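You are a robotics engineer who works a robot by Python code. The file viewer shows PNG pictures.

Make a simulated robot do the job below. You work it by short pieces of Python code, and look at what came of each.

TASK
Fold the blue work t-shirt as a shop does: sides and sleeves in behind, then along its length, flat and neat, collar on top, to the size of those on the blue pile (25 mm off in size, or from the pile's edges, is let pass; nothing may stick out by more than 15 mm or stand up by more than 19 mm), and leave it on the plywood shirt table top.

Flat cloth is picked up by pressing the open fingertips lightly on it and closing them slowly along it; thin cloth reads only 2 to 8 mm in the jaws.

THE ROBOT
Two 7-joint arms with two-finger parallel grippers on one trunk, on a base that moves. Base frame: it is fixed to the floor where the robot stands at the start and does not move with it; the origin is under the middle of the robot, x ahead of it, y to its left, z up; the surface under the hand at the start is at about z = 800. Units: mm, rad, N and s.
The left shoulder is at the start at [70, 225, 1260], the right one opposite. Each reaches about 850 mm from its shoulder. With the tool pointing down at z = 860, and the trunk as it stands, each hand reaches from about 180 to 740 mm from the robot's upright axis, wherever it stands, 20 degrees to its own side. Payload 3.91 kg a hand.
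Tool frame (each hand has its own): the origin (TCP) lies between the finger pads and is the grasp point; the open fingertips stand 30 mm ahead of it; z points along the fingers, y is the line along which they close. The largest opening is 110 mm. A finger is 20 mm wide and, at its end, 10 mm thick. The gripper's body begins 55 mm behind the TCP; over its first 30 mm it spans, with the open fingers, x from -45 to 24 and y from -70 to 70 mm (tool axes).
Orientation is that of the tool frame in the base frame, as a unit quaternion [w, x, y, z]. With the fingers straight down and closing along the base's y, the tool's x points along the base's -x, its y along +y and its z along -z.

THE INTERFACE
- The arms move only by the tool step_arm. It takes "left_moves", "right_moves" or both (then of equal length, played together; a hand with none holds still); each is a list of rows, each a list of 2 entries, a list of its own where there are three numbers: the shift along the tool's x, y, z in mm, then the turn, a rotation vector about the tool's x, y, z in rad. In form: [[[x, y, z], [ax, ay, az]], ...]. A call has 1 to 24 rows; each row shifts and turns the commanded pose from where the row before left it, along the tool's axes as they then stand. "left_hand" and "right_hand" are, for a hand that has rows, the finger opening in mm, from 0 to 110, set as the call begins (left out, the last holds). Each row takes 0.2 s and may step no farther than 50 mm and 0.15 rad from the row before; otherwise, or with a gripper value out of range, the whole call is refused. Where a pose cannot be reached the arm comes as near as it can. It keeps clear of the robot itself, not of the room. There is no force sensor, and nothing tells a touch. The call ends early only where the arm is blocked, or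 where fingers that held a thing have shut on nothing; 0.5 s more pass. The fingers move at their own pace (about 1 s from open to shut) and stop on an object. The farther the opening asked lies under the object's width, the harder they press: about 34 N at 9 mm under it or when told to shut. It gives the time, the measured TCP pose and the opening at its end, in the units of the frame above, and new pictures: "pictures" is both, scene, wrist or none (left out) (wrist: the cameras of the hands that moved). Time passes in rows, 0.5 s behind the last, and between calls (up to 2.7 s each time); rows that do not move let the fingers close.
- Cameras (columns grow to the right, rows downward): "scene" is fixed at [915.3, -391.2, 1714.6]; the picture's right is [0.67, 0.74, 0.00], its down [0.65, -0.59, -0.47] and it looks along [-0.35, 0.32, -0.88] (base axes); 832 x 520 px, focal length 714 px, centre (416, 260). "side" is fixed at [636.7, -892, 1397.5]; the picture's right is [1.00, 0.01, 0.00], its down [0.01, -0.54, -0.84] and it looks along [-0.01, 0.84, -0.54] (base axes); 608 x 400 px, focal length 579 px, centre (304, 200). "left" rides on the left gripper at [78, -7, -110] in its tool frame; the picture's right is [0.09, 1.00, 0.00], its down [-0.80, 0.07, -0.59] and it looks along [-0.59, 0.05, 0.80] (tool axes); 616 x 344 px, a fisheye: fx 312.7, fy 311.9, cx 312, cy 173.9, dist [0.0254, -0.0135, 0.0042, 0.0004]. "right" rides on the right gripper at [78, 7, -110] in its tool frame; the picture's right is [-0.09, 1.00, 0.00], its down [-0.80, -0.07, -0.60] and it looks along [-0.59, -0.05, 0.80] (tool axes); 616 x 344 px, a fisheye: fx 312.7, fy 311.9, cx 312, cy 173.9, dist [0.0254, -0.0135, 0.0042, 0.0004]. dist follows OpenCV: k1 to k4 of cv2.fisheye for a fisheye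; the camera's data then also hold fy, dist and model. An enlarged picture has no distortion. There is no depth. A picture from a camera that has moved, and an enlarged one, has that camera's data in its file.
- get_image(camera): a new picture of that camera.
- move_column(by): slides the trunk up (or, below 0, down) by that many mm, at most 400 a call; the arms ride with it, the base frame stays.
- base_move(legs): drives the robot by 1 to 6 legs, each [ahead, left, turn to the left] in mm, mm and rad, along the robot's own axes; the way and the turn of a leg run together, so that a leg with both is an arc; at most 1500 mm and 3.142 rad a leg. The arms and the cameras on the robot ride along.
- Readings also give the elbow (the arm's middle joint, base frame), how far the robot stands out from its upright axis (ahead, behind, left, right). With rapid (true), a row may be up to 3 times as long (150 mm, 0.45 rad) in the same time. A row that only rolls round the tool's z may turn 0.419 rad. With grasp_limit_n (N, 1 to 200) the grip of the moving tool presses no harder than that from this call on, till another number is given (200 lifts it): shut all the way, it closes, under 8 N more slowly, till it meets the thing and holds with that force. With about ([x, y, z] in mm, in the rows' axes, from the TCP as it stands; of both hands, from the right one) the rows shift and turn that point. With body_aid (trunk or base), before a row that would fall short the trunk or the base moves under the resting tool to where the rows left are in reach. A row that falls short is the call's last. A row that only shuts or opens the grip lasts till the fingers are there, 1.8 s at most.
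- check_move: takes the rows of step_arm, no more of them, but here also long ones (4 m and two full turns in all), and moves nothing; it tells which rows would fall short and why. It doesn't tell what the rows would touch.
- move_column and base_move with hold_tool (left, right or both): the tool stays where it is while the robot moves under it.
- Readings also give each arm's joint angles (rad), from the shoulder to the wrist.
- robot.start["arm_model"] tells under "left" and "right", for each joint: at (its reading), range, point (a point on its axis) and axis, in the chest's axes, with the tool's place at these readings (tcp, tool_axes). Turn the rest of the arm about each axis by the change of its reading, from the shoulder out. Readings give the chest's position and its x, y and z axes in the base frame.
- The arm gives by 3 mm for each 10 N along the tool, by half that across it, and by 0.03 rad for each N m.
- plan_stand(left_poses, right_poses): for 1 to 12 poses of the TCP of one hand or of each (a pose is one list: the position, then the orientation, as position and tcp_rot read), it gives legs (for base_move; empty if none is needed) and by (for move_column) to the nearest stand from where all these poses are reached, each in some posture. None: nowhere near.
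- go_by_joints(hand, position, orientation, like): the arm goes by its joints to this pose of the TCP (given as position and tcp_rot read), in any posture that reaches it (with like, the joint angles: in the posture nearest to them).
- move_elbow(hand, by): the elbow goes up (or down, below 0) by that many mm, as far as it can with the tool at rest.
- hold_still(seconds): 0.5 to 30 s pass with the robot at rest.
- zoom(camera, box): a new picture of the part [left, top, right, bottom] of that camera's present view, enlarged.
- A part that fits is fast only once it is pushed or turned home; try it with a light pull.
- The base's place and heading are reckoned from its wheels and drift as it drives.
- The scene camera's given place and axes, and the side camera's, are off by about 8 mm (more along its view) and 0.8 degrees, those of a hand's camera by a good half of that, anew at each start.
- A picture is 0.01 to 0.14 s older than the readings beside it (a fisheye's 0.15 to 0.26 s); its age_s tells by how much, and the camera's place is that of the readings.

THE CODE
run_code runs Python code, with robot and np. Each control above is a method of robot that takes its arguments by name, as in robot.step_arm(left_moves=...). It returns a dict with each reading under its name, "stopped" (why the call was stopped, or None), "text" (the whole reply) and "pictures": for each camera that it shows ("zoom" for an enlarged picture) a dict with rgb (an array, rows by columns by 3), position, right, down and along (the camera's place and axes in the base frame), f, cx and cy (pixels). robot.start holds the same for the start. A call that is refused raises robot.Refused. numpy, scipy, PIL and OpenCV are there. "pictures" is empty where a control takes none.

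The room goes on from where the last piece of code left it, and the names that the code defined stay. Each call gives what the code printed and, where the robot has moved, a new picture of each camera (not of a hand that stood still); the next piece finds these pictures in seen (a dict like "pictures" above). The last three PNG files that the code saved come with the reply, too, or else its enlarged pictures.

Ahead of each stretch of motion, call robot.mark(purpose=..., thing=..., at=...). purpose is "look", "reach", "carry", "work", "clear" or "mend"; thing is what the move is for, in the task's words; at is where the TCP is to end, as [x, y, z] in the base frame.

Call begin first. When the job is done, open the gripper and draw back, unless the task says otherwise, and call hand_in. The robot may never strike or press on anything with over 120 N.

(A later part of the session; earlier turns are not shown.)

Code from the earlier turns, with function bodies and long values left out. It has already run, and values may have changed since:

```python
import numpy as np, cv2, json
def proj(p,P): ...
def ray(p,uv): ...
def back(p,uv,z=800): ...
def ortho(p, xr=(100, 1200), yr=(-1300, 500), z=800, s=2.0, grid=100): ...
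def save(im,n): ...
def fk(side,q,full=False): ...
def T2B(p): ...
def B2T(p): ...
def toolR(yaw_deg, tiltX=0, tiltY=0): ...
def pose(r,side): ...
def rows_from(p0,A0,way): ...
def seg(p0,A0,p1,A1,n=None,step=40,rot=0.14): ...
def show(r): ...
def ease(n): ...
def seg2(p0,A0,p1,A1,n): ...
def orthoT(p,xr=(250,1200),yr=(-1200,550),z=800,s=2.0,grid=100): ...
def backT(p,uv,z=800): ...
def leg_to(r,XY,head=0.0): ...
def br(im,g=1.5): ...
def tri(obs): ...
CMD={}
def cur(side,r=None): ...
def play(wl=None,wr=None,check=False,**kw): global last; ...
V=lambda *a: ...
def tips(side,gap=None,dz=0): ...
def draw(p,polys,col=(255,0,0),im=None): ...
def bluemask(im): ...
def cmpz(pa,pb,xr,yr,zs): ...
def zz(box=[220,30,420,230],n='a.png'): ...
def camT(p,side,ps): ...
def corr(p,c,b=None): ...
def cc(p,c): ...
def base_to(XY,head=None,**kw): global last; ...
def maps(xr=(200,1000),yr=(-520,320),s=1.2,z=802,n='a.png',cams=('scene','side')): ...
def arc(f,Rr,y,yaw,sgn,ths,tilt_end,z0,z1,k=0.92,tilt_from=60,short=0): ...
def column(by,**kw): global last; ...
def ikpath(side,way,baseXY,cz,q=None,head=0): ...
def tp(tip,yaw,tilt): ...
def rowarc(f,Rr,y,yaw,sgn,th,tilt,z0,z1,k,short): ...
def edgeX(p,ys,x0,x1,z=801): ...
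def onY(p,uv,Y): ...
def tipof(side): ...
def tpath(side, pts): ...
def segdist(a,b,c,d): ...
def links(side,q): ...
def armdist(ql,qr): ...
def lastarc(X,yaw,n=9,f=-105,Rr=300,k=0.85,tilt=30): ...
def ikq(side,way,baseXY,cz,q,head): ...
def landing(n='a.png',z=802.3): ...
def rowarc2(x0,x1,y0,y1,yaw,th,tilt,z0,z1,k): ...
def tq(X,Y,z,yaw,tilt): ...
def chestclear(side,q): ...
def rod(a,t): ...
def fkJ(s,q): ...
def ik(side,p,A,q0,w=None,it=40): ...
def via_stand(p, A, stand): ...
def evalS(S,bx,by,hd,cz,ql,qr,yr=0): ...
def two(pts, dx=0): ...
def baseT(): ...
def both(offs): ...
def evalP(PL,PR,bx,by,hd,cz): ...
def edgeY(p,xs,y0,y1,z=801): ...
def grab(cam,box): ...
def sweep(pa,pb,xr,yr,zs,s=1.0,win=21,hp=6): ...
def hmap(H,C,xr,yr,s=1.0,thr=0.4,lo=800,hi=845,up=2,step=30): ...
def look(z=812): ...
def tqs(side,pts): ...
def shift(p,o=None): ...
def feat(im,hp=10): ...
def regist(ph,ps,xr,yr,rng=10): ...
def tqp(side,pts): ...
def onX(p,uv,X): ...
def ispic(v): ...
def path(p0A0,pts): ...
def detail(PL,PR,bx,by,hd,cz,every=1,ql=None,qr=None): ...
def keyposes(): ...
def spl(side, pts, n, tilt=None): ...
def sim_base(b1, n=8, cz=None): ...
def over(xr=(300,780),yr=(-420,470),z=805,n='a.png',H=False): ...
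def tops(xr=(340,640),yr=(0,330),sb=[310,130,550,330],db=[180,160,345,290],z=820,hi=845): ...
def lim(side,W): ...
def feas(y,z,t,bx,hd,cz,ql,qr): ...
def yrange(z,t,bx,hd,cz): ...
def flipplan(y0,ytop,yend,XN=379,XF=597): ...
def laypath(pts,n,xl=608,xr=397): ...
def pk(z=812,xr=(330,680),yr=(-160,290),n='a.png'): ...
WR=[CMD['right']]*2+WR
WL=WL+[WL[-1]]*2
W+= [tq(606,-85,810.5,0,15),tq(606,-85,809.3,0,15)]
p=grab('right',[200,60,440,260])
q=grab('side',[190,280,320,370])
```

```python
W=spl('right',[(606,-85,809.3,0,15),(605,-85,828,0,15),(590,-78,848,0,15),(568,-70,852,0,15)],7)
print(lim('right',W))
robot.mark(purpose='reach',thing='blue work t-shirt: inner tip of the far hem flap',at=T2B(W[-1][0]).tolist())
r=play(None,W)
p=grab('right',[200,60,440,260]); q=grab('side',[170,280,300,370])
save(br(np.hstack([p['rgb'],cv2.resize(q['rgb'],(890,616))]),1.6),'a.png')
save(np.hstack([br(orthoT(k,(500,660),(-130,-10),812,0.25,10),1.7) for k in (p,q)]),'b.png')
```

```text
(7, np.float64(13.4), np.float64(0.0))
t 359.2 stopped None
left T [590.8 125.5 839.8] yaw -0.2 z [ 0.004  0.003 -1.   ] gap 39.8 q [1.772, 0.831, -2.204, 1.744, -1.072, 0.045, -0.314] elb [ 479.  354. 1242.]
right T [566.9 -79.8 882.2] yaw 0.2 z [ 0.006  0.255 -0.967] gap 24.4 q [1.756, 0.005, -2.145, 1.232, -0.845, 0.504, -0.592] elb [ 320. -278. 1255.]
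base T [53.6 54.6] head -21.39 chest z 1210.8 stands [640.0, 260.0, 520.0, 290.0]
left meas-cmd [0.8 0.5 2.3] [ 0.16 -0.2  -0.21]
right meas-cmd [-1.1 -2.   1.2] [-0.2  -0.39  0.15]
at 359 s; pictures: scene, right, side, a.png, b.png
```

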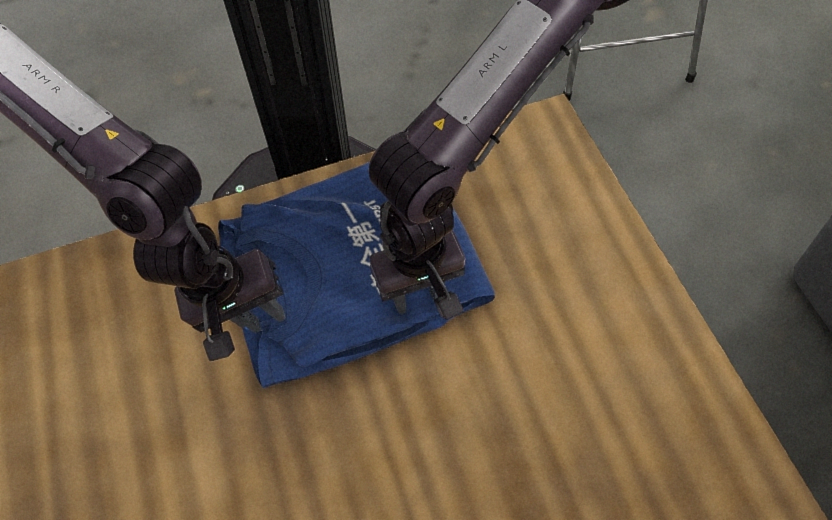

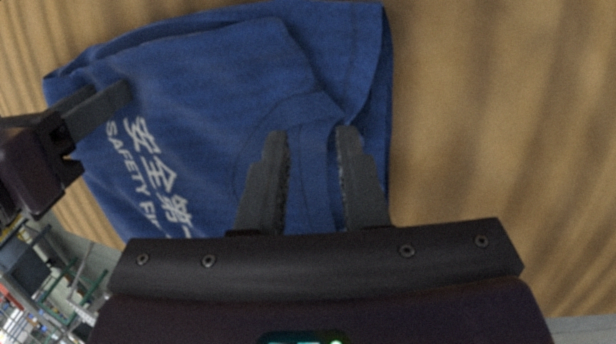

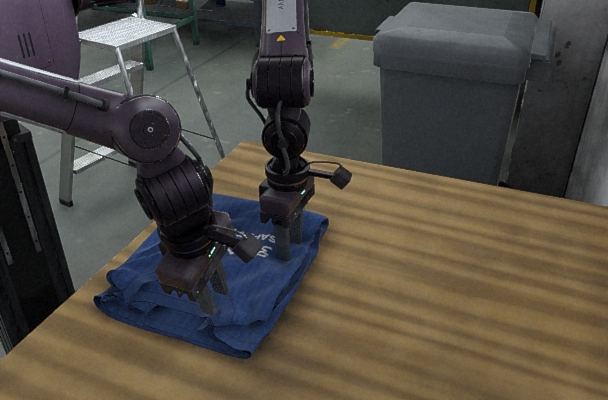

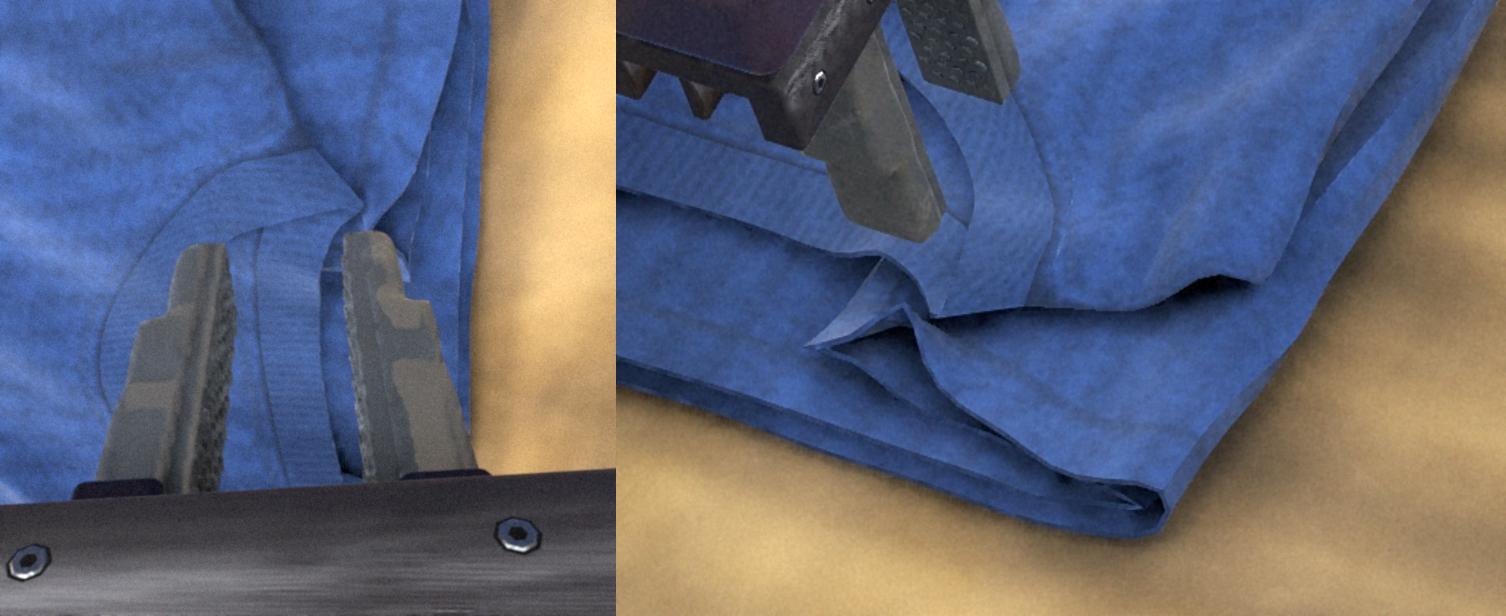

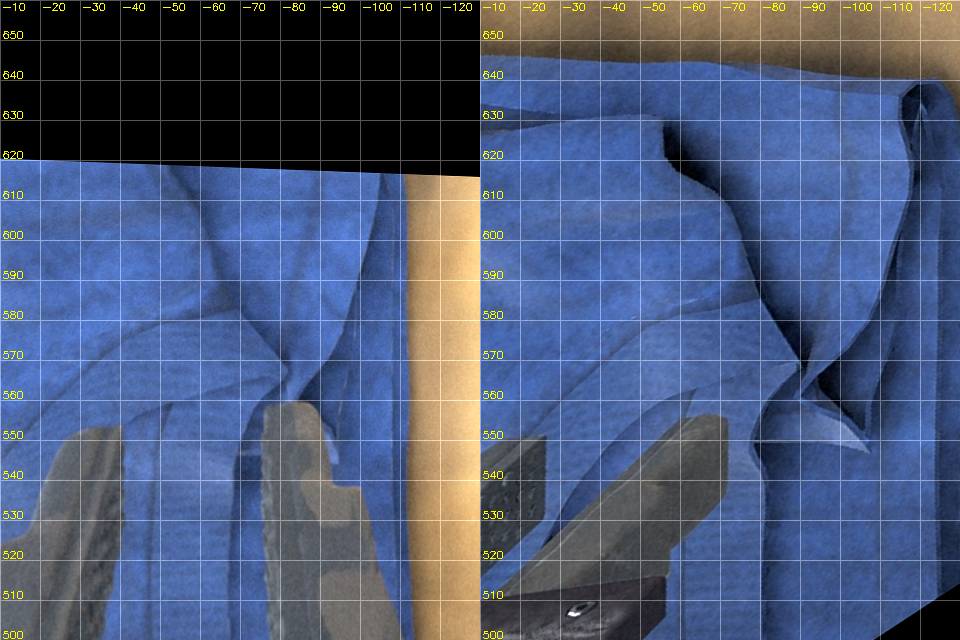

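```python
W=spl('right',[(568,-70,852,0,15),(563,-71,830,0,15),(562,-73,814,0,15)],4)+[tq(562,-75,810.3,0,15),tq(562,-75,810,0,15)]
W2=spl('right',[(562,-75,810,0,15),(561,-75,832,0,15),(530,-72,856,0,12),(440,-62,862,0,4),(398,-58,860,0,0)],11)
print(lim('right',W+W2)); play(None,W+W2,check=True)
robot.mark(purpose='work',thing='blue work t-shirt: pat the hem flap tip flat',at=T2B(W[-1][0]).tolist())
r=play(None,W)
robot.mark(purpose='reach',thing='blue work t-shirt: near shoulder',at=T2B(W2[-1][0]).tolist())
r=play(None,W2)
p=grab('right',[200,40,440,240]); q=grab('side',[85,250,205,340])
save(br(np.hstack([p['rgb'],cv2.resize(q['rgb'],(820,616))]),1.7),'a.png')
save(np.hstack([br(orthoT(k,(330,490),(-130,-10),812,0.25,10),1.8) for k in (p,q)]),'b.png')
```

```text
(17, np.float64(22.3), np.float64(0.033))
every row is in reach
t 360.5 stopped None
left T [590.8 125.5 839.8] yaw -0.2 z [ 0.004  0.003 -1.   ] gap 39.8 q [1.772, 0.831, -2.204, 1.744, -1.072, 0.045, -0.314] elb [ 479.  354. 1242.]
right T [561.8 -84.6 839.8] yaw 0.2 z [ 0.004  0.255 -0.967] gap 24.2 q [1.672, 0.0, -2.182, 1.196, -0.799, 0.461, -0.616] elb [ 323. -277. 1230.]
base T [53.6 54.7] head -21.39 chest z 1210.8 stands [630.0, 260.0, 520.0, 290.0]
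left meas-cmd [0.8 0.5 2.3] [ 0.16 -0.2  -0.21]
right meas-cmd [-0.2 -1.8  0.8] [-0.22 -0.28  0.17]
t 363.4 stopped None
left T [590.8 125.5 839.7] yaw -0.2 z [ 0.004  0.003 -1.   ] gap 39.8 q [1.773, 0.831, -2.203, 1.744, -1.075, 0.049, -0.314] elb [ 479.  354. 1241.]
right T [397.2 -60.  890.2] yaw -0.1 z [-0.     0.002 -1.   ] gap 24.4 q [1.883, 0.087, -2.047, 1.918, -1.047, 0.145, -0.154] elb [ 304. -297. 1293.]
base T [53.6 54.6] head -21.39 chest z 1209.3 stands [570.0, 260.0, 520.0, 300.0]
left meas-cmd [0.8 0.5 2.2] [ 0.16 -0.2  -0.21]
right meas-cmd [-0.8 -2.   0.2] [ 0.11  0.02 -0.08]
at 363 s; pictures: scene, right, side, a.png, b.png
```

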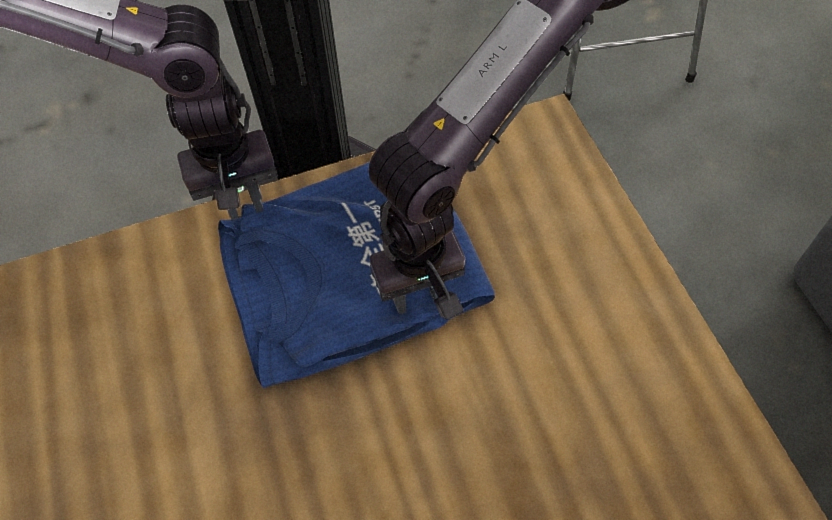

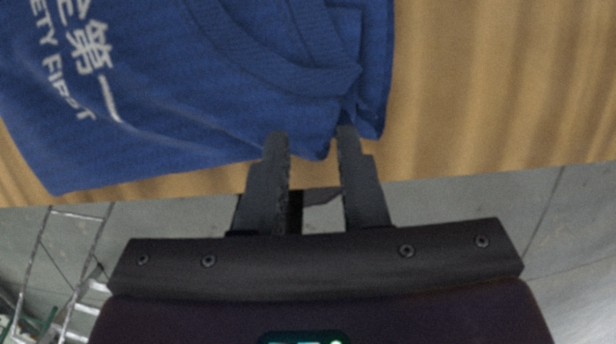

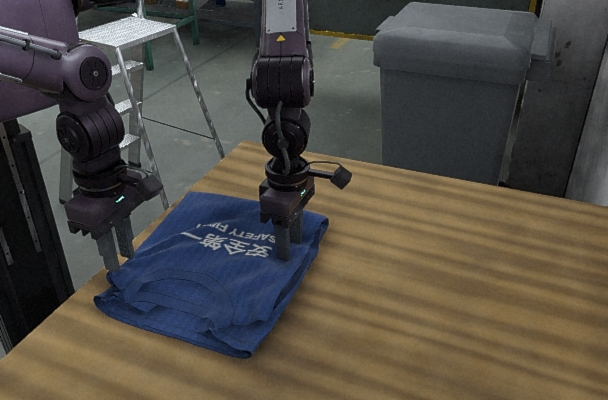

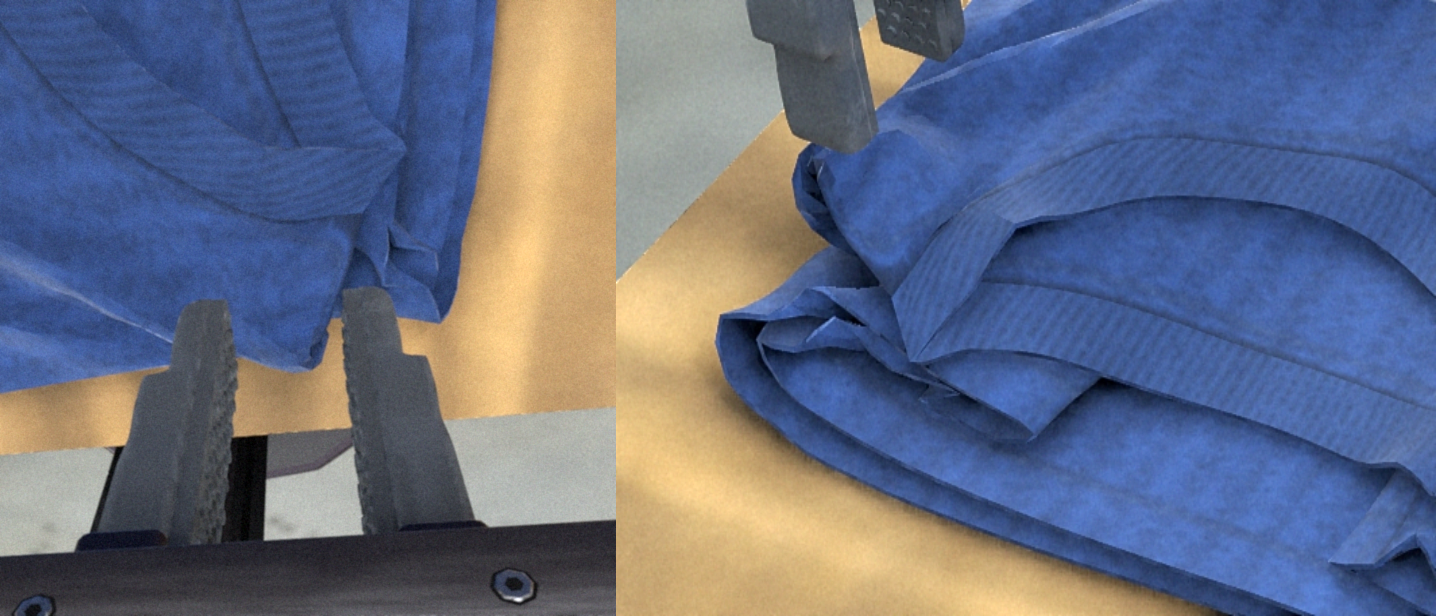

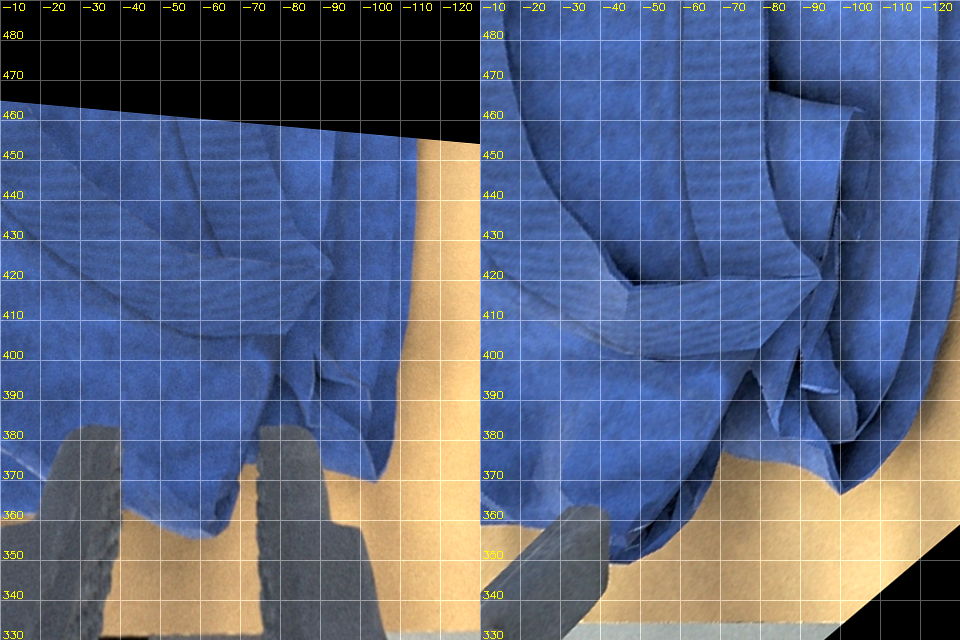

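```python
W=spl('right',[(398,-58,860,0,0),(393,-59,846,0,16),(391,-61,828,0,22),(391,-65,819,0,22),(391,-76,815,0,22),(391,-82,813.5,0,22)],12)+[tq(391,-82,811.8,0,22),tq(391,-82,811.5,0,22)]
W2=spl('right',[(391,-82,811.5,0,22),(391,-82,830,0,21),(392,-70,848,0,12),(392,-60,850,0,8)],7)
print(lim('right',W+W2)); play(None,W+W2,check=True)
robot.mark(purpose='work',thing='blue work t-shirt: press the near hem flap flat',at=T2B(W[-1][0]).tolist())
r=play(None,W+W2)
p=grab('right',[200,40,440,240]); q=grab('side',[85,250,205,340])
save(br(np.hstack([p['rgb'],cv2.resize(q['rgb'],(820,616))]),1.7),'a.png')
save(np.hstack([br(orthoT(k,(330,490),(-130,-10),812,0.25,10),1.8) for k in (p,q)]),'b.png')
```

```text
(21, np.float64(10.1), np.float64(0.063))
every row is in reach
t 368.0 stopped None
left T [590.7 125.6 839.8] yaw -0.2 z [ 0.004  0.003 -1.   ] gap 39.8 q [1.773, 0.831, -2.204, 1.742, -1.073, 0.047, -0.314] elb [ 479.  354. 1241.]
right T [390.8 -65.5 879.7] yaw -0.0 z [ 0.002  0.14  -0.99 ] gap 24.4 q [1.833, 0.23, -2.068, 1.976, -0.935, 0.099, -0.237] elb [ 288. -336. 1278.]
base T [53.6 54.6] head -21.39 chest z 1209.8 stands [570.0, 260.0, 520.0, 340.0]
left meas-cmd [0.7 0.6 2.3] [ 0.16 -0.2  -0.21]
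right meas-cmd [-1.2 -1.4 -0. ] [ 0.08 -0.11 -0.04]
at 369 s; pictures: scene, right, side, a.png, b.png
```

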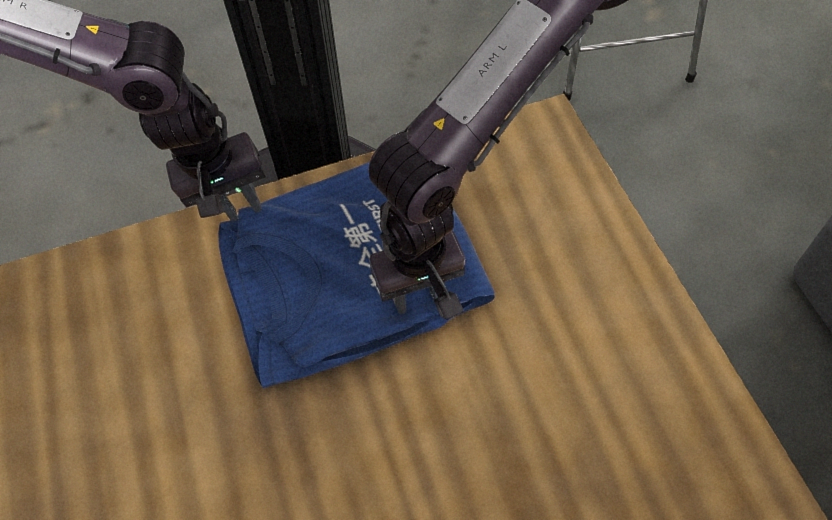

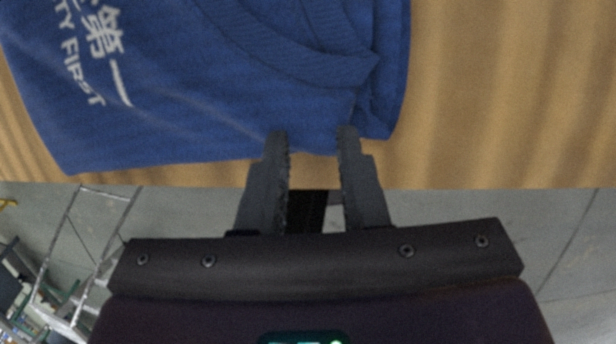

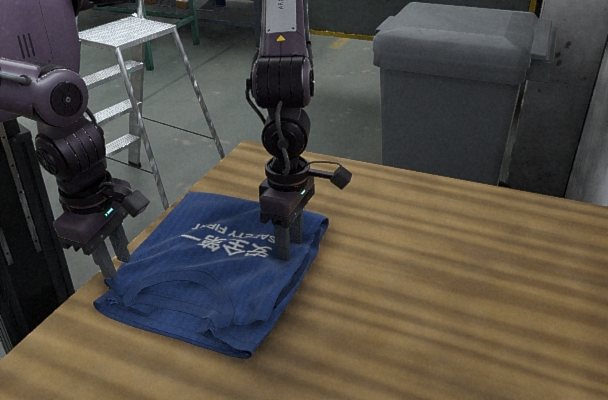

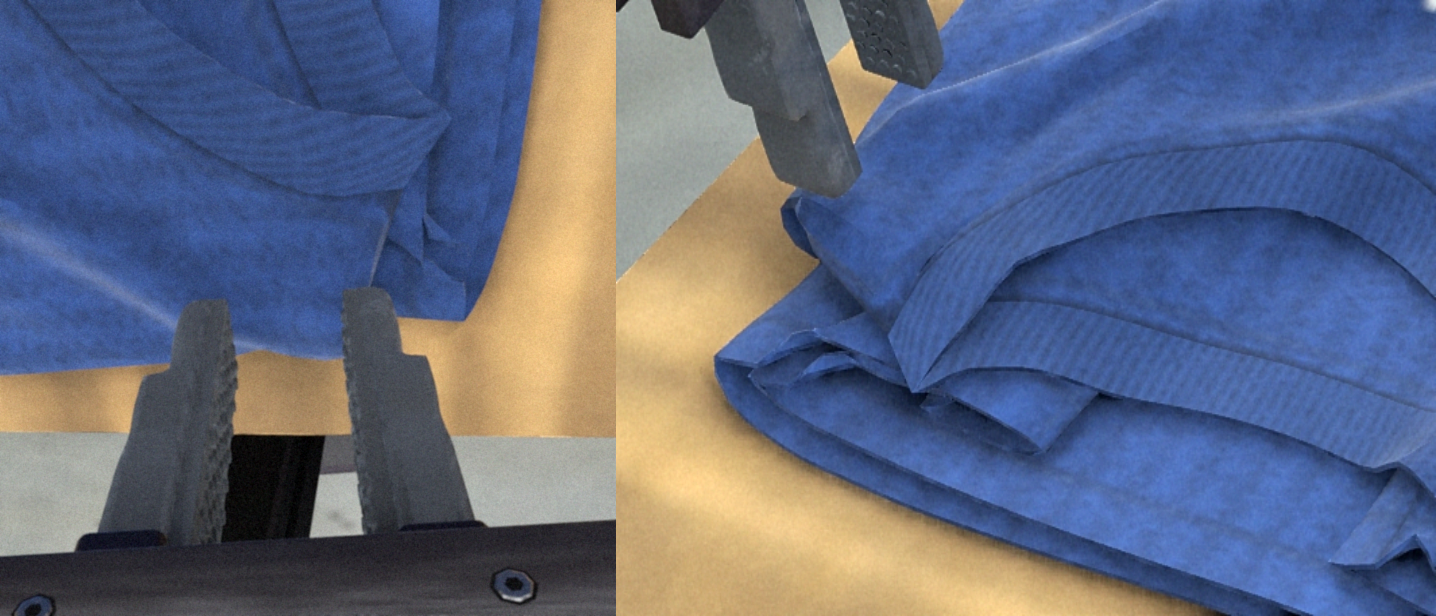

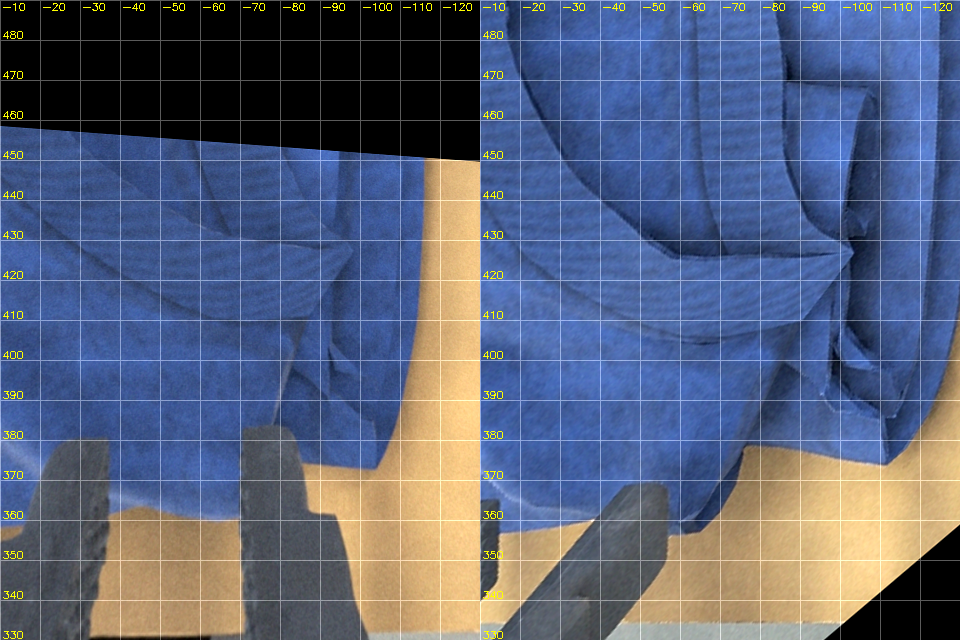

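```python
W=spl('left',[(590,125,807.5,0,0),(590,124,835,0,0),(596,80,862,0,2),(607,-20,860,0,7),(610,-44,852,0,8)],14)
print(lim('left',W)); play(W,None,check=True)
robot.mark(purpose='reach',thing='blue work t-shirt: far shoulder',at=T2B(W[-1][0]).tolist())
r=play(W,None)
pl=grab('left',[200,40,440,240]); q=grab('side',[170,280,300,370]); pr=grab('right',[200,40,440,240])
save(br(np.hstack([pl['rgb'],cv2.resize(q['rgb'],(890,616))]),1.7),'a.png')
save(np.hstack([br(orthoT(k,(510,670),(-130,-10),815,0.25,10),1.8) for k in (pl,q)]),'b.png')
```

```text
(14, np.float64(20.6), np.float64(0.016))
every row is in reach
t 373.5 stopped None
left T [610.4 -48.5 882.6] yaw -0.0 z [ 0.001  0.136 -0.991] gap 39.8 q [1.733, 0.192, -2.094, 1.222, -1.293, 0.29, -0.182] elb [ 494.  164. 1248.]
right T [390.8 -66.7 879.7] yaw -0.0 z [ 0.002  0.142 -0.99 ] gap 24.4 q [1.834, 0.232, -2.066, 1.979, -0.935, 0.099, -0.236] elb [ 287. -337. 1277.]
base T [53.6 54.6] head -21.39 chest z 1209.3 stands [660.0, 260.0, 340.0, 350.0]
left meas-cmd [ 0.4 -0.3  0.9] [-0.17 -0.04 -0.03]
right meas-cmd [-1.2 -2.5 -0. ] [ 0.19 -0.09 -0.04]
at 373 s; pictures: scene, left, side, a.png, b.png
```

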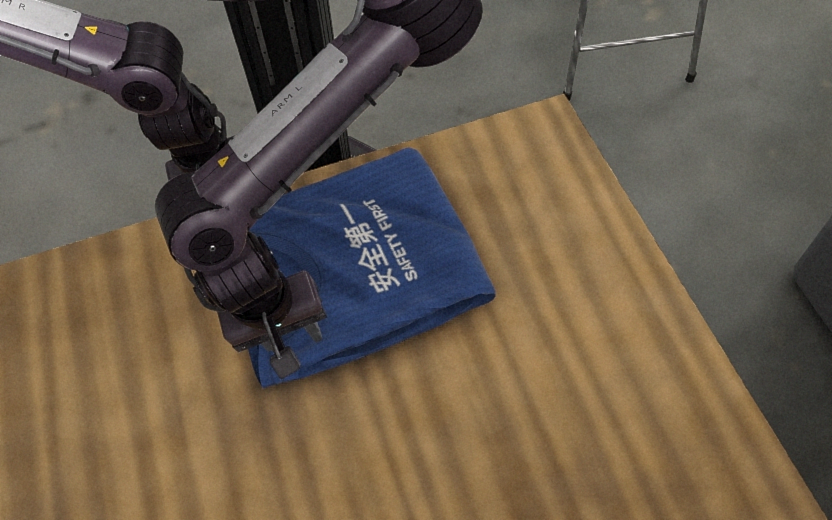

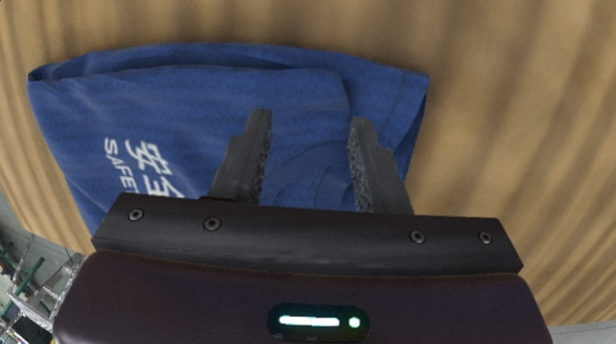

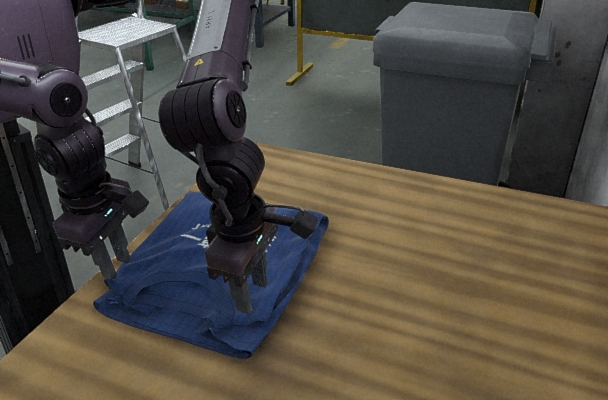

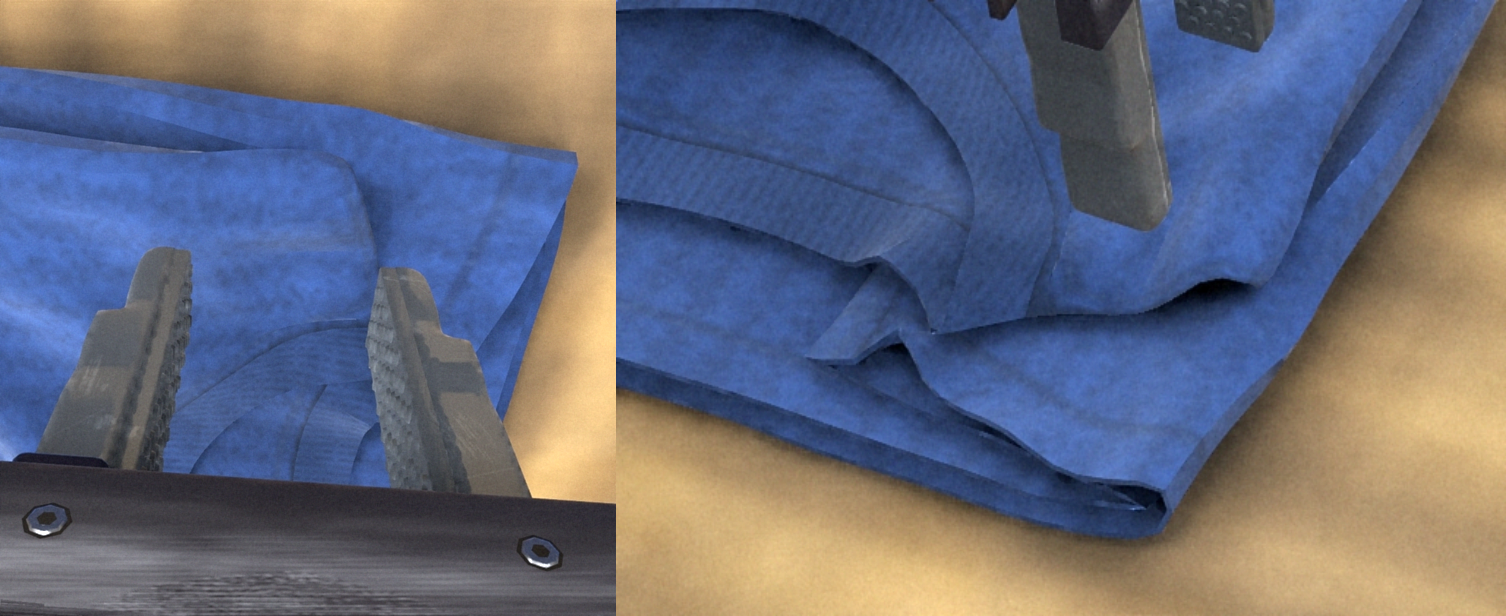

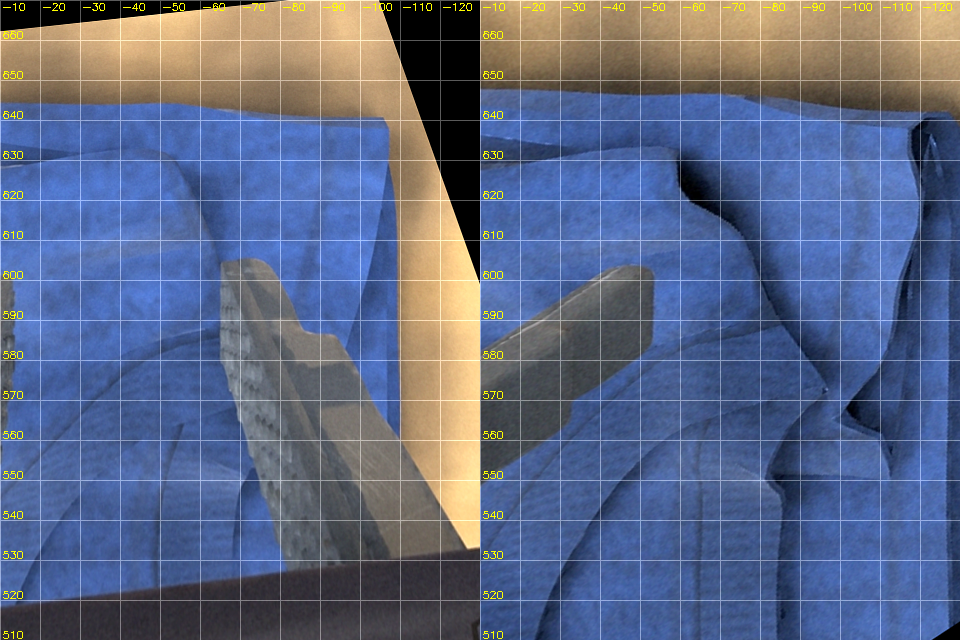

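```python
WL=spl('left',[(610,-44,852,0,8),(615,-51,830,0,6),(616,-51.5,815,0,5),(616,-51.5,807.6,0,5)],8)
WR=spl('right',[(392,-60,850,0,8),(384,-66,832,0,4),(383,-66.5,818,0,3),(383,-66.5,809.5,0,3)],8)
print(lim('left',WL),lim('right',WR)); play(WL,WR,check=True)
robot.mark(purpose='reach',thing='blue work t-shirt: both shoulders',at=T2B(WL[-1][0]).tolist())
r=play(WL,WR,left_hand=32,right_hand=32)
a,b=zz([220,50,420,230])
q=grab('side',[85,250,300,370]); save(br(q['rgb'],1.7),'b.png')
```

```text
(8, np.float64(6.9), np.float64(0.01)) (8, np.float64(6.7), np.float64(0.019))
every row is in reach
t 375.5 stopped None
left T [616.5 -53.9 838.6] yaw 0.0 z [-0.001  0.089 -0.996] gap 32.0 q [1.641, 0.183, -2.11, 1.152, -1.196, 0.25, -0.204] elb [ 496.  162. 1220.]
right T [381.9 -70.  839.5] yaw -0.1 z [ 0.004  0.054 -0.999] gap 32.2 q [1.766, 0.138, -2.129, 1.929, -0.956, 0.01, -0.209] elb [ 304. -314. 1257.]
base T [53.6 54.6] head -21.39 chest z 1209.4 stands [660.0, 260.0, 340.0, 320.0]
left meas-cmd [0.5 0.2 1.1] [0.12 0.03 0.01]
right meas-cmd [-1.1 -1.9  0. ] [ 0.08 -0.23 -0.11]
at 376 s; pictures: scene, right, left, side, a.png, b.png
```

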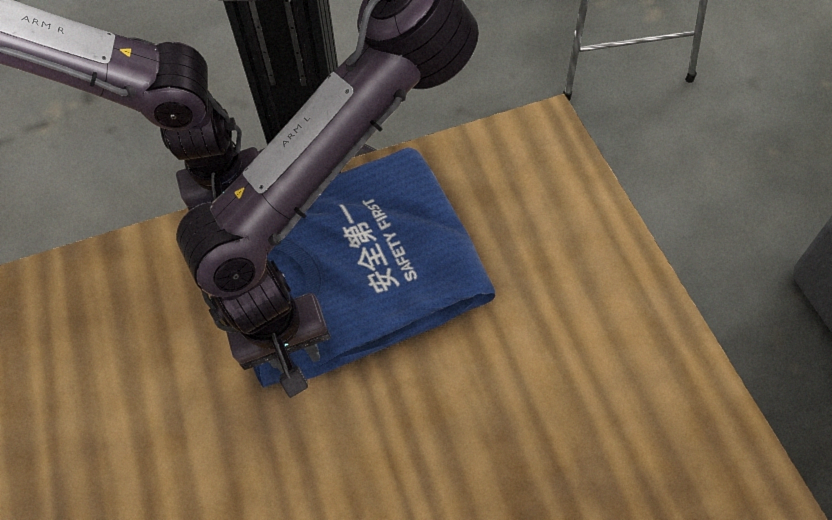

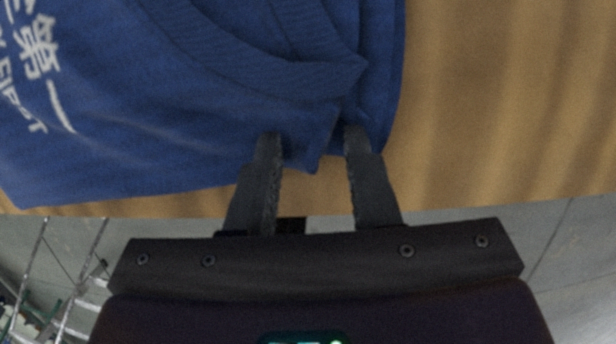

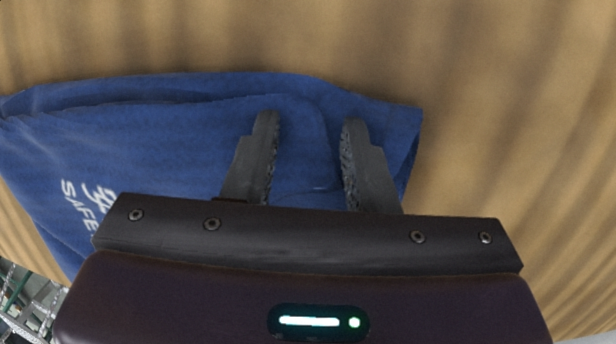

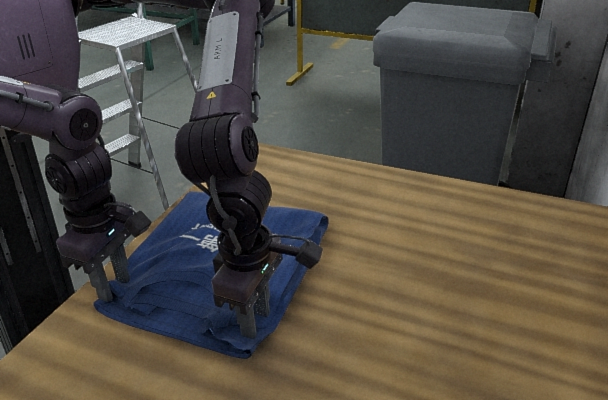

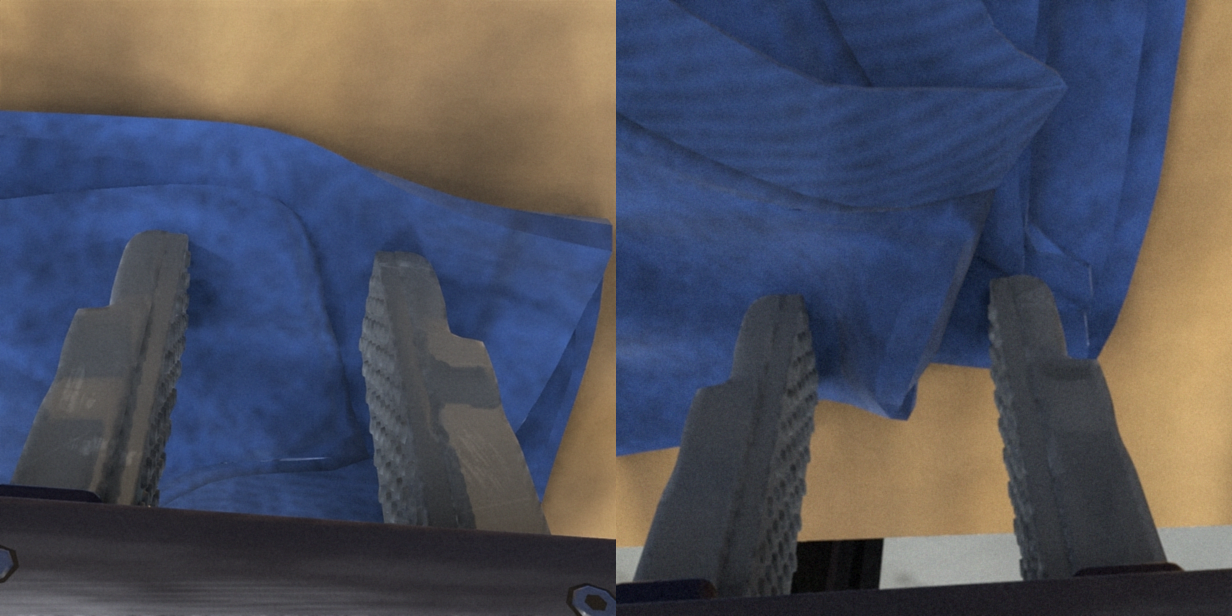

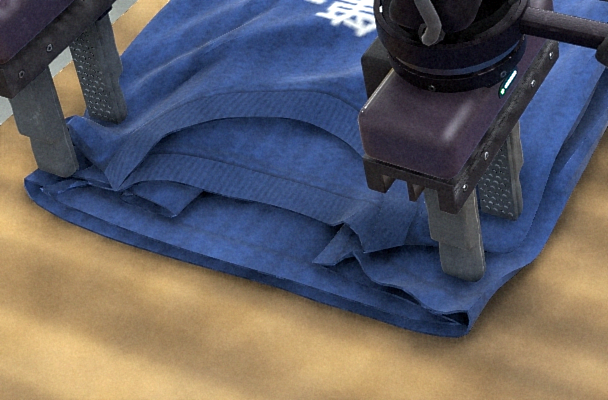

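```python
q1=grab('side',[215,300,285,355]); q2=grab('side',[85,268,155,323])
save(br(np.hstack([cv2.resize(q2['rgb'],None,fx=1.4,fy=1.4),cv2.resize(q1['rgb'],None,fx=1.4,fy=1.4)]),1.9),'b.png')
```

```text
at 376 s; pictures: b.png
```

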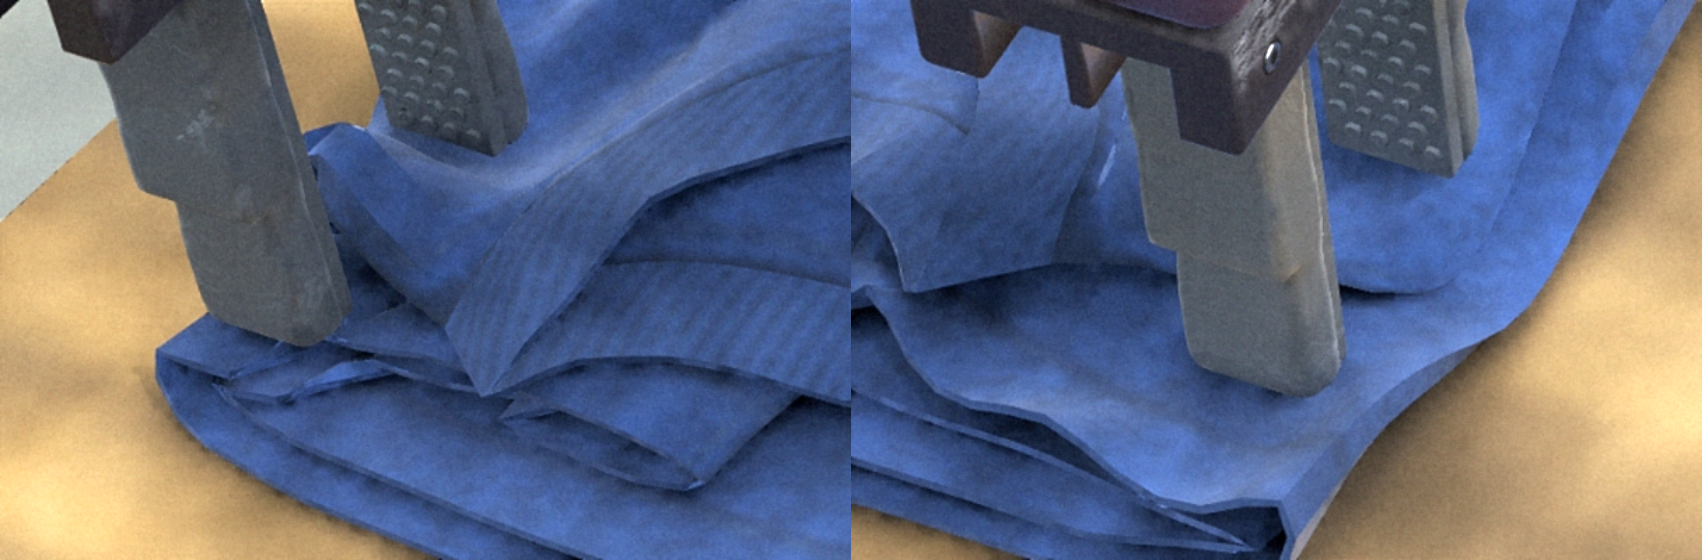

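```python
robot.mark(purpose='reach',thing='blue work t-shirt: pinch both shoulders',at=T2B(CMD['left'][0]).tolist())
r=play([CMD['left']],[CMD['right']],left_hand=0,right_hand=0,grasp_limit_n=7)
print(r['text'][:300])
a,b=zz([220,50,420,230])
q1=grab('side',[215,300,285,355]); q2=grab('side',[85,268,155,323])
save(br(np.hstack([cv2.resize(q2['rgb'],None,fx=1.4,fy=1.4),cv2.resize(q1['rgb'],None,fx=1.4,fy=1.4)]),1.9),'b.png')
```

```text
t 379.4 stopped None
left T [616.7 -54.  838.6] yaw 0.0 z [-0.001  0.089 -0.996] gap 6.0 q [1.639, 0.183, -2.11, 1.148, -1.197, 0.25, -0.206] elb [ 495.  161. 1220.]
right T [382.  -70.1 840. ] yaw -0.1 z [-0.001  0.059 -0.998] gap 3.2 q [1.766, 0.145, -2.128, 1.929, -0.955, 0.014, -0.216] elb [ 304. -316. 1257.]
base T [53.6 54.7] head -21.39 chest z 1209.3 stands [660.0, 260.0, 340.0, 320.0]
left meas-cmd [0.7 0.1 1.1] [0.12 0.03 0.01]
right meas-cmd [-1.  -2.1  0.5] [ 0.37  0.06 -0.1 ]
time: 379.4
left_position: [554.7, -274.8, 838.6]
left_tcp_rot: [-0.044, 0.982, -0.185, 0.008]
left_finger_gap: 6.0
left_joint angles: [1.639, 0.183, -2.11, 1.148, -1.197, 0.25, -0.206]
left_elbow: [520.0, -30.0, 1220.0]
right_position: [330.3, -204.4, 840.0]
right_tcp_rot: [-0.029, 0.982, -0.186, 0
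at 379 s; pictures: scene, right, left, side, a.png, b.png
```

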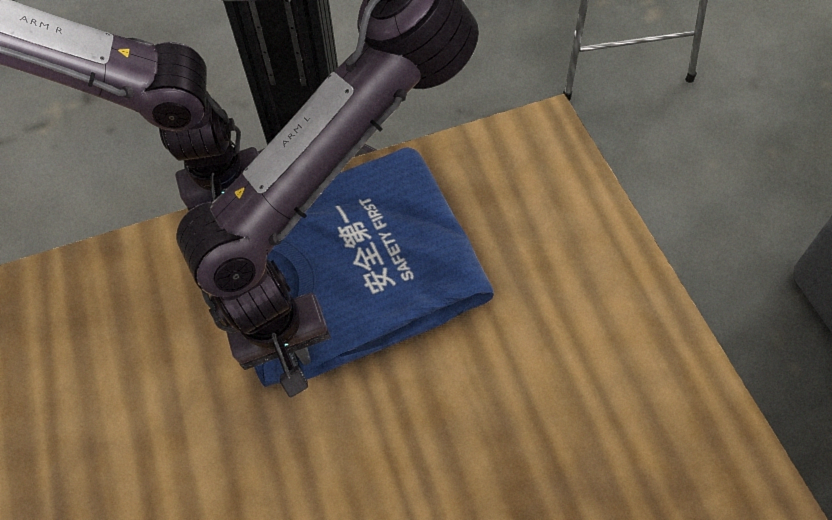

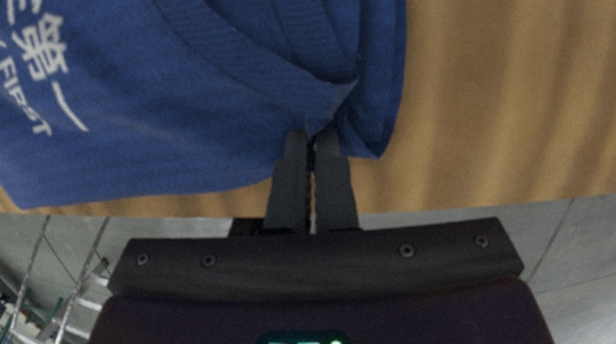

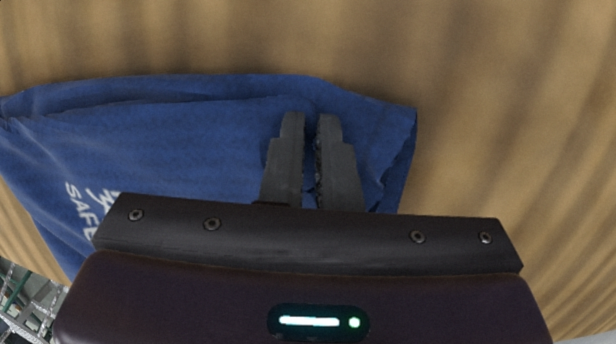

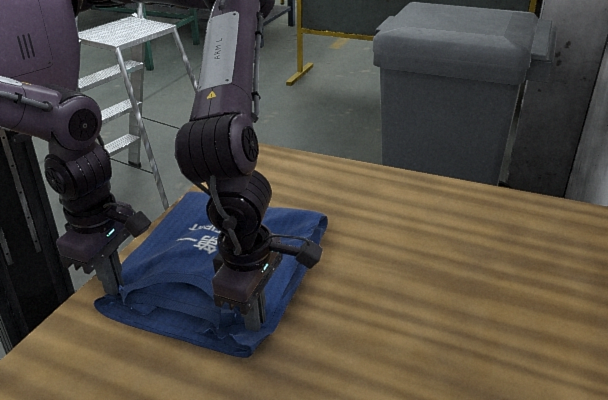

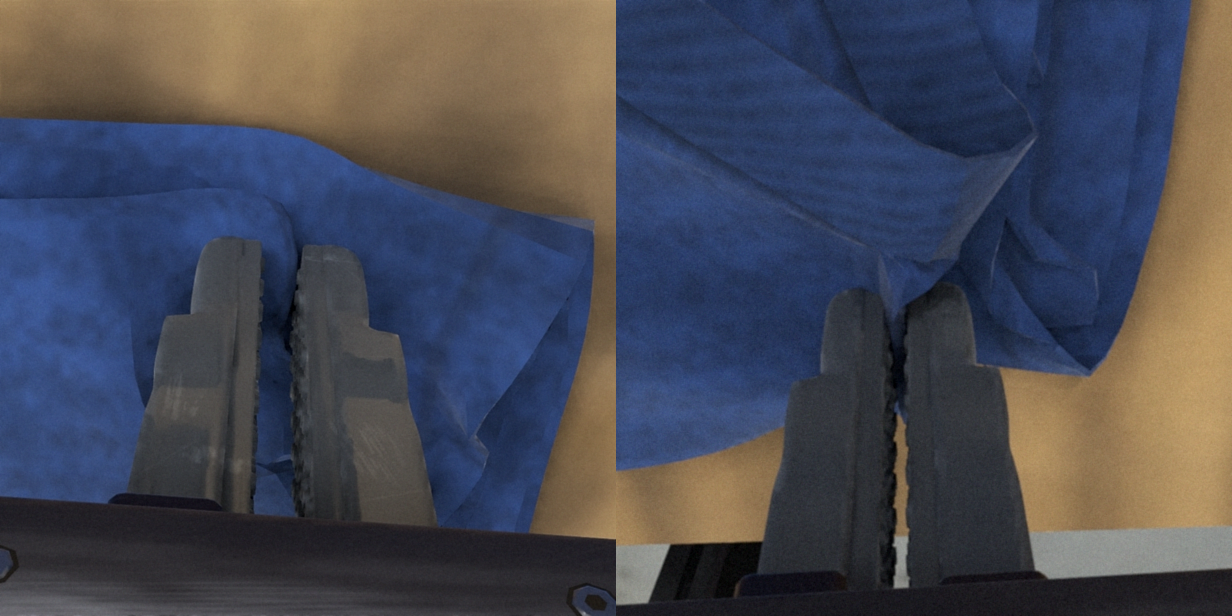

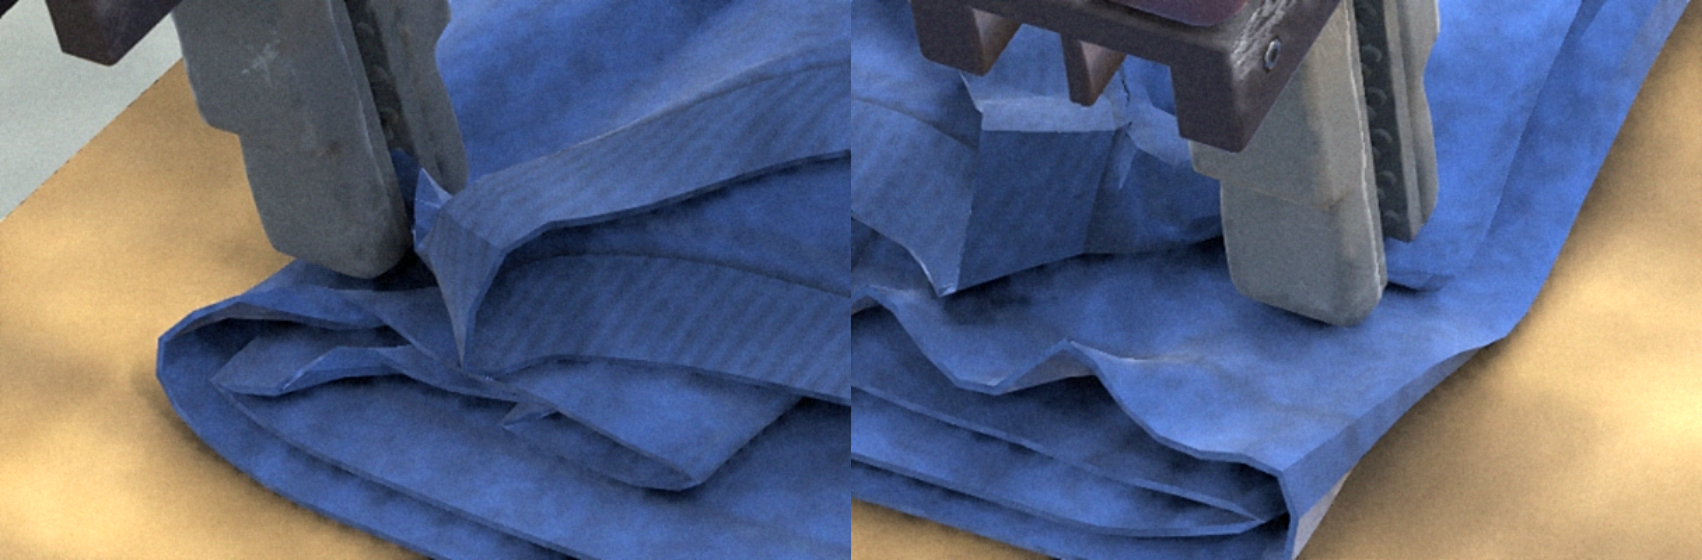

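```python
a,b=zz([260,90,360,190])
q=grab('side',[85,230,320,370]); s_=grab('scene',[240,300,380,400])
save(br(np.hstack([cv2.resize(q['rgb'],(1008,600)),cv2.resize(s_['rgb'],(840,600))]),1.7),'b.png')
```

```text
at 379 s; pictures: a.png, b.png
```

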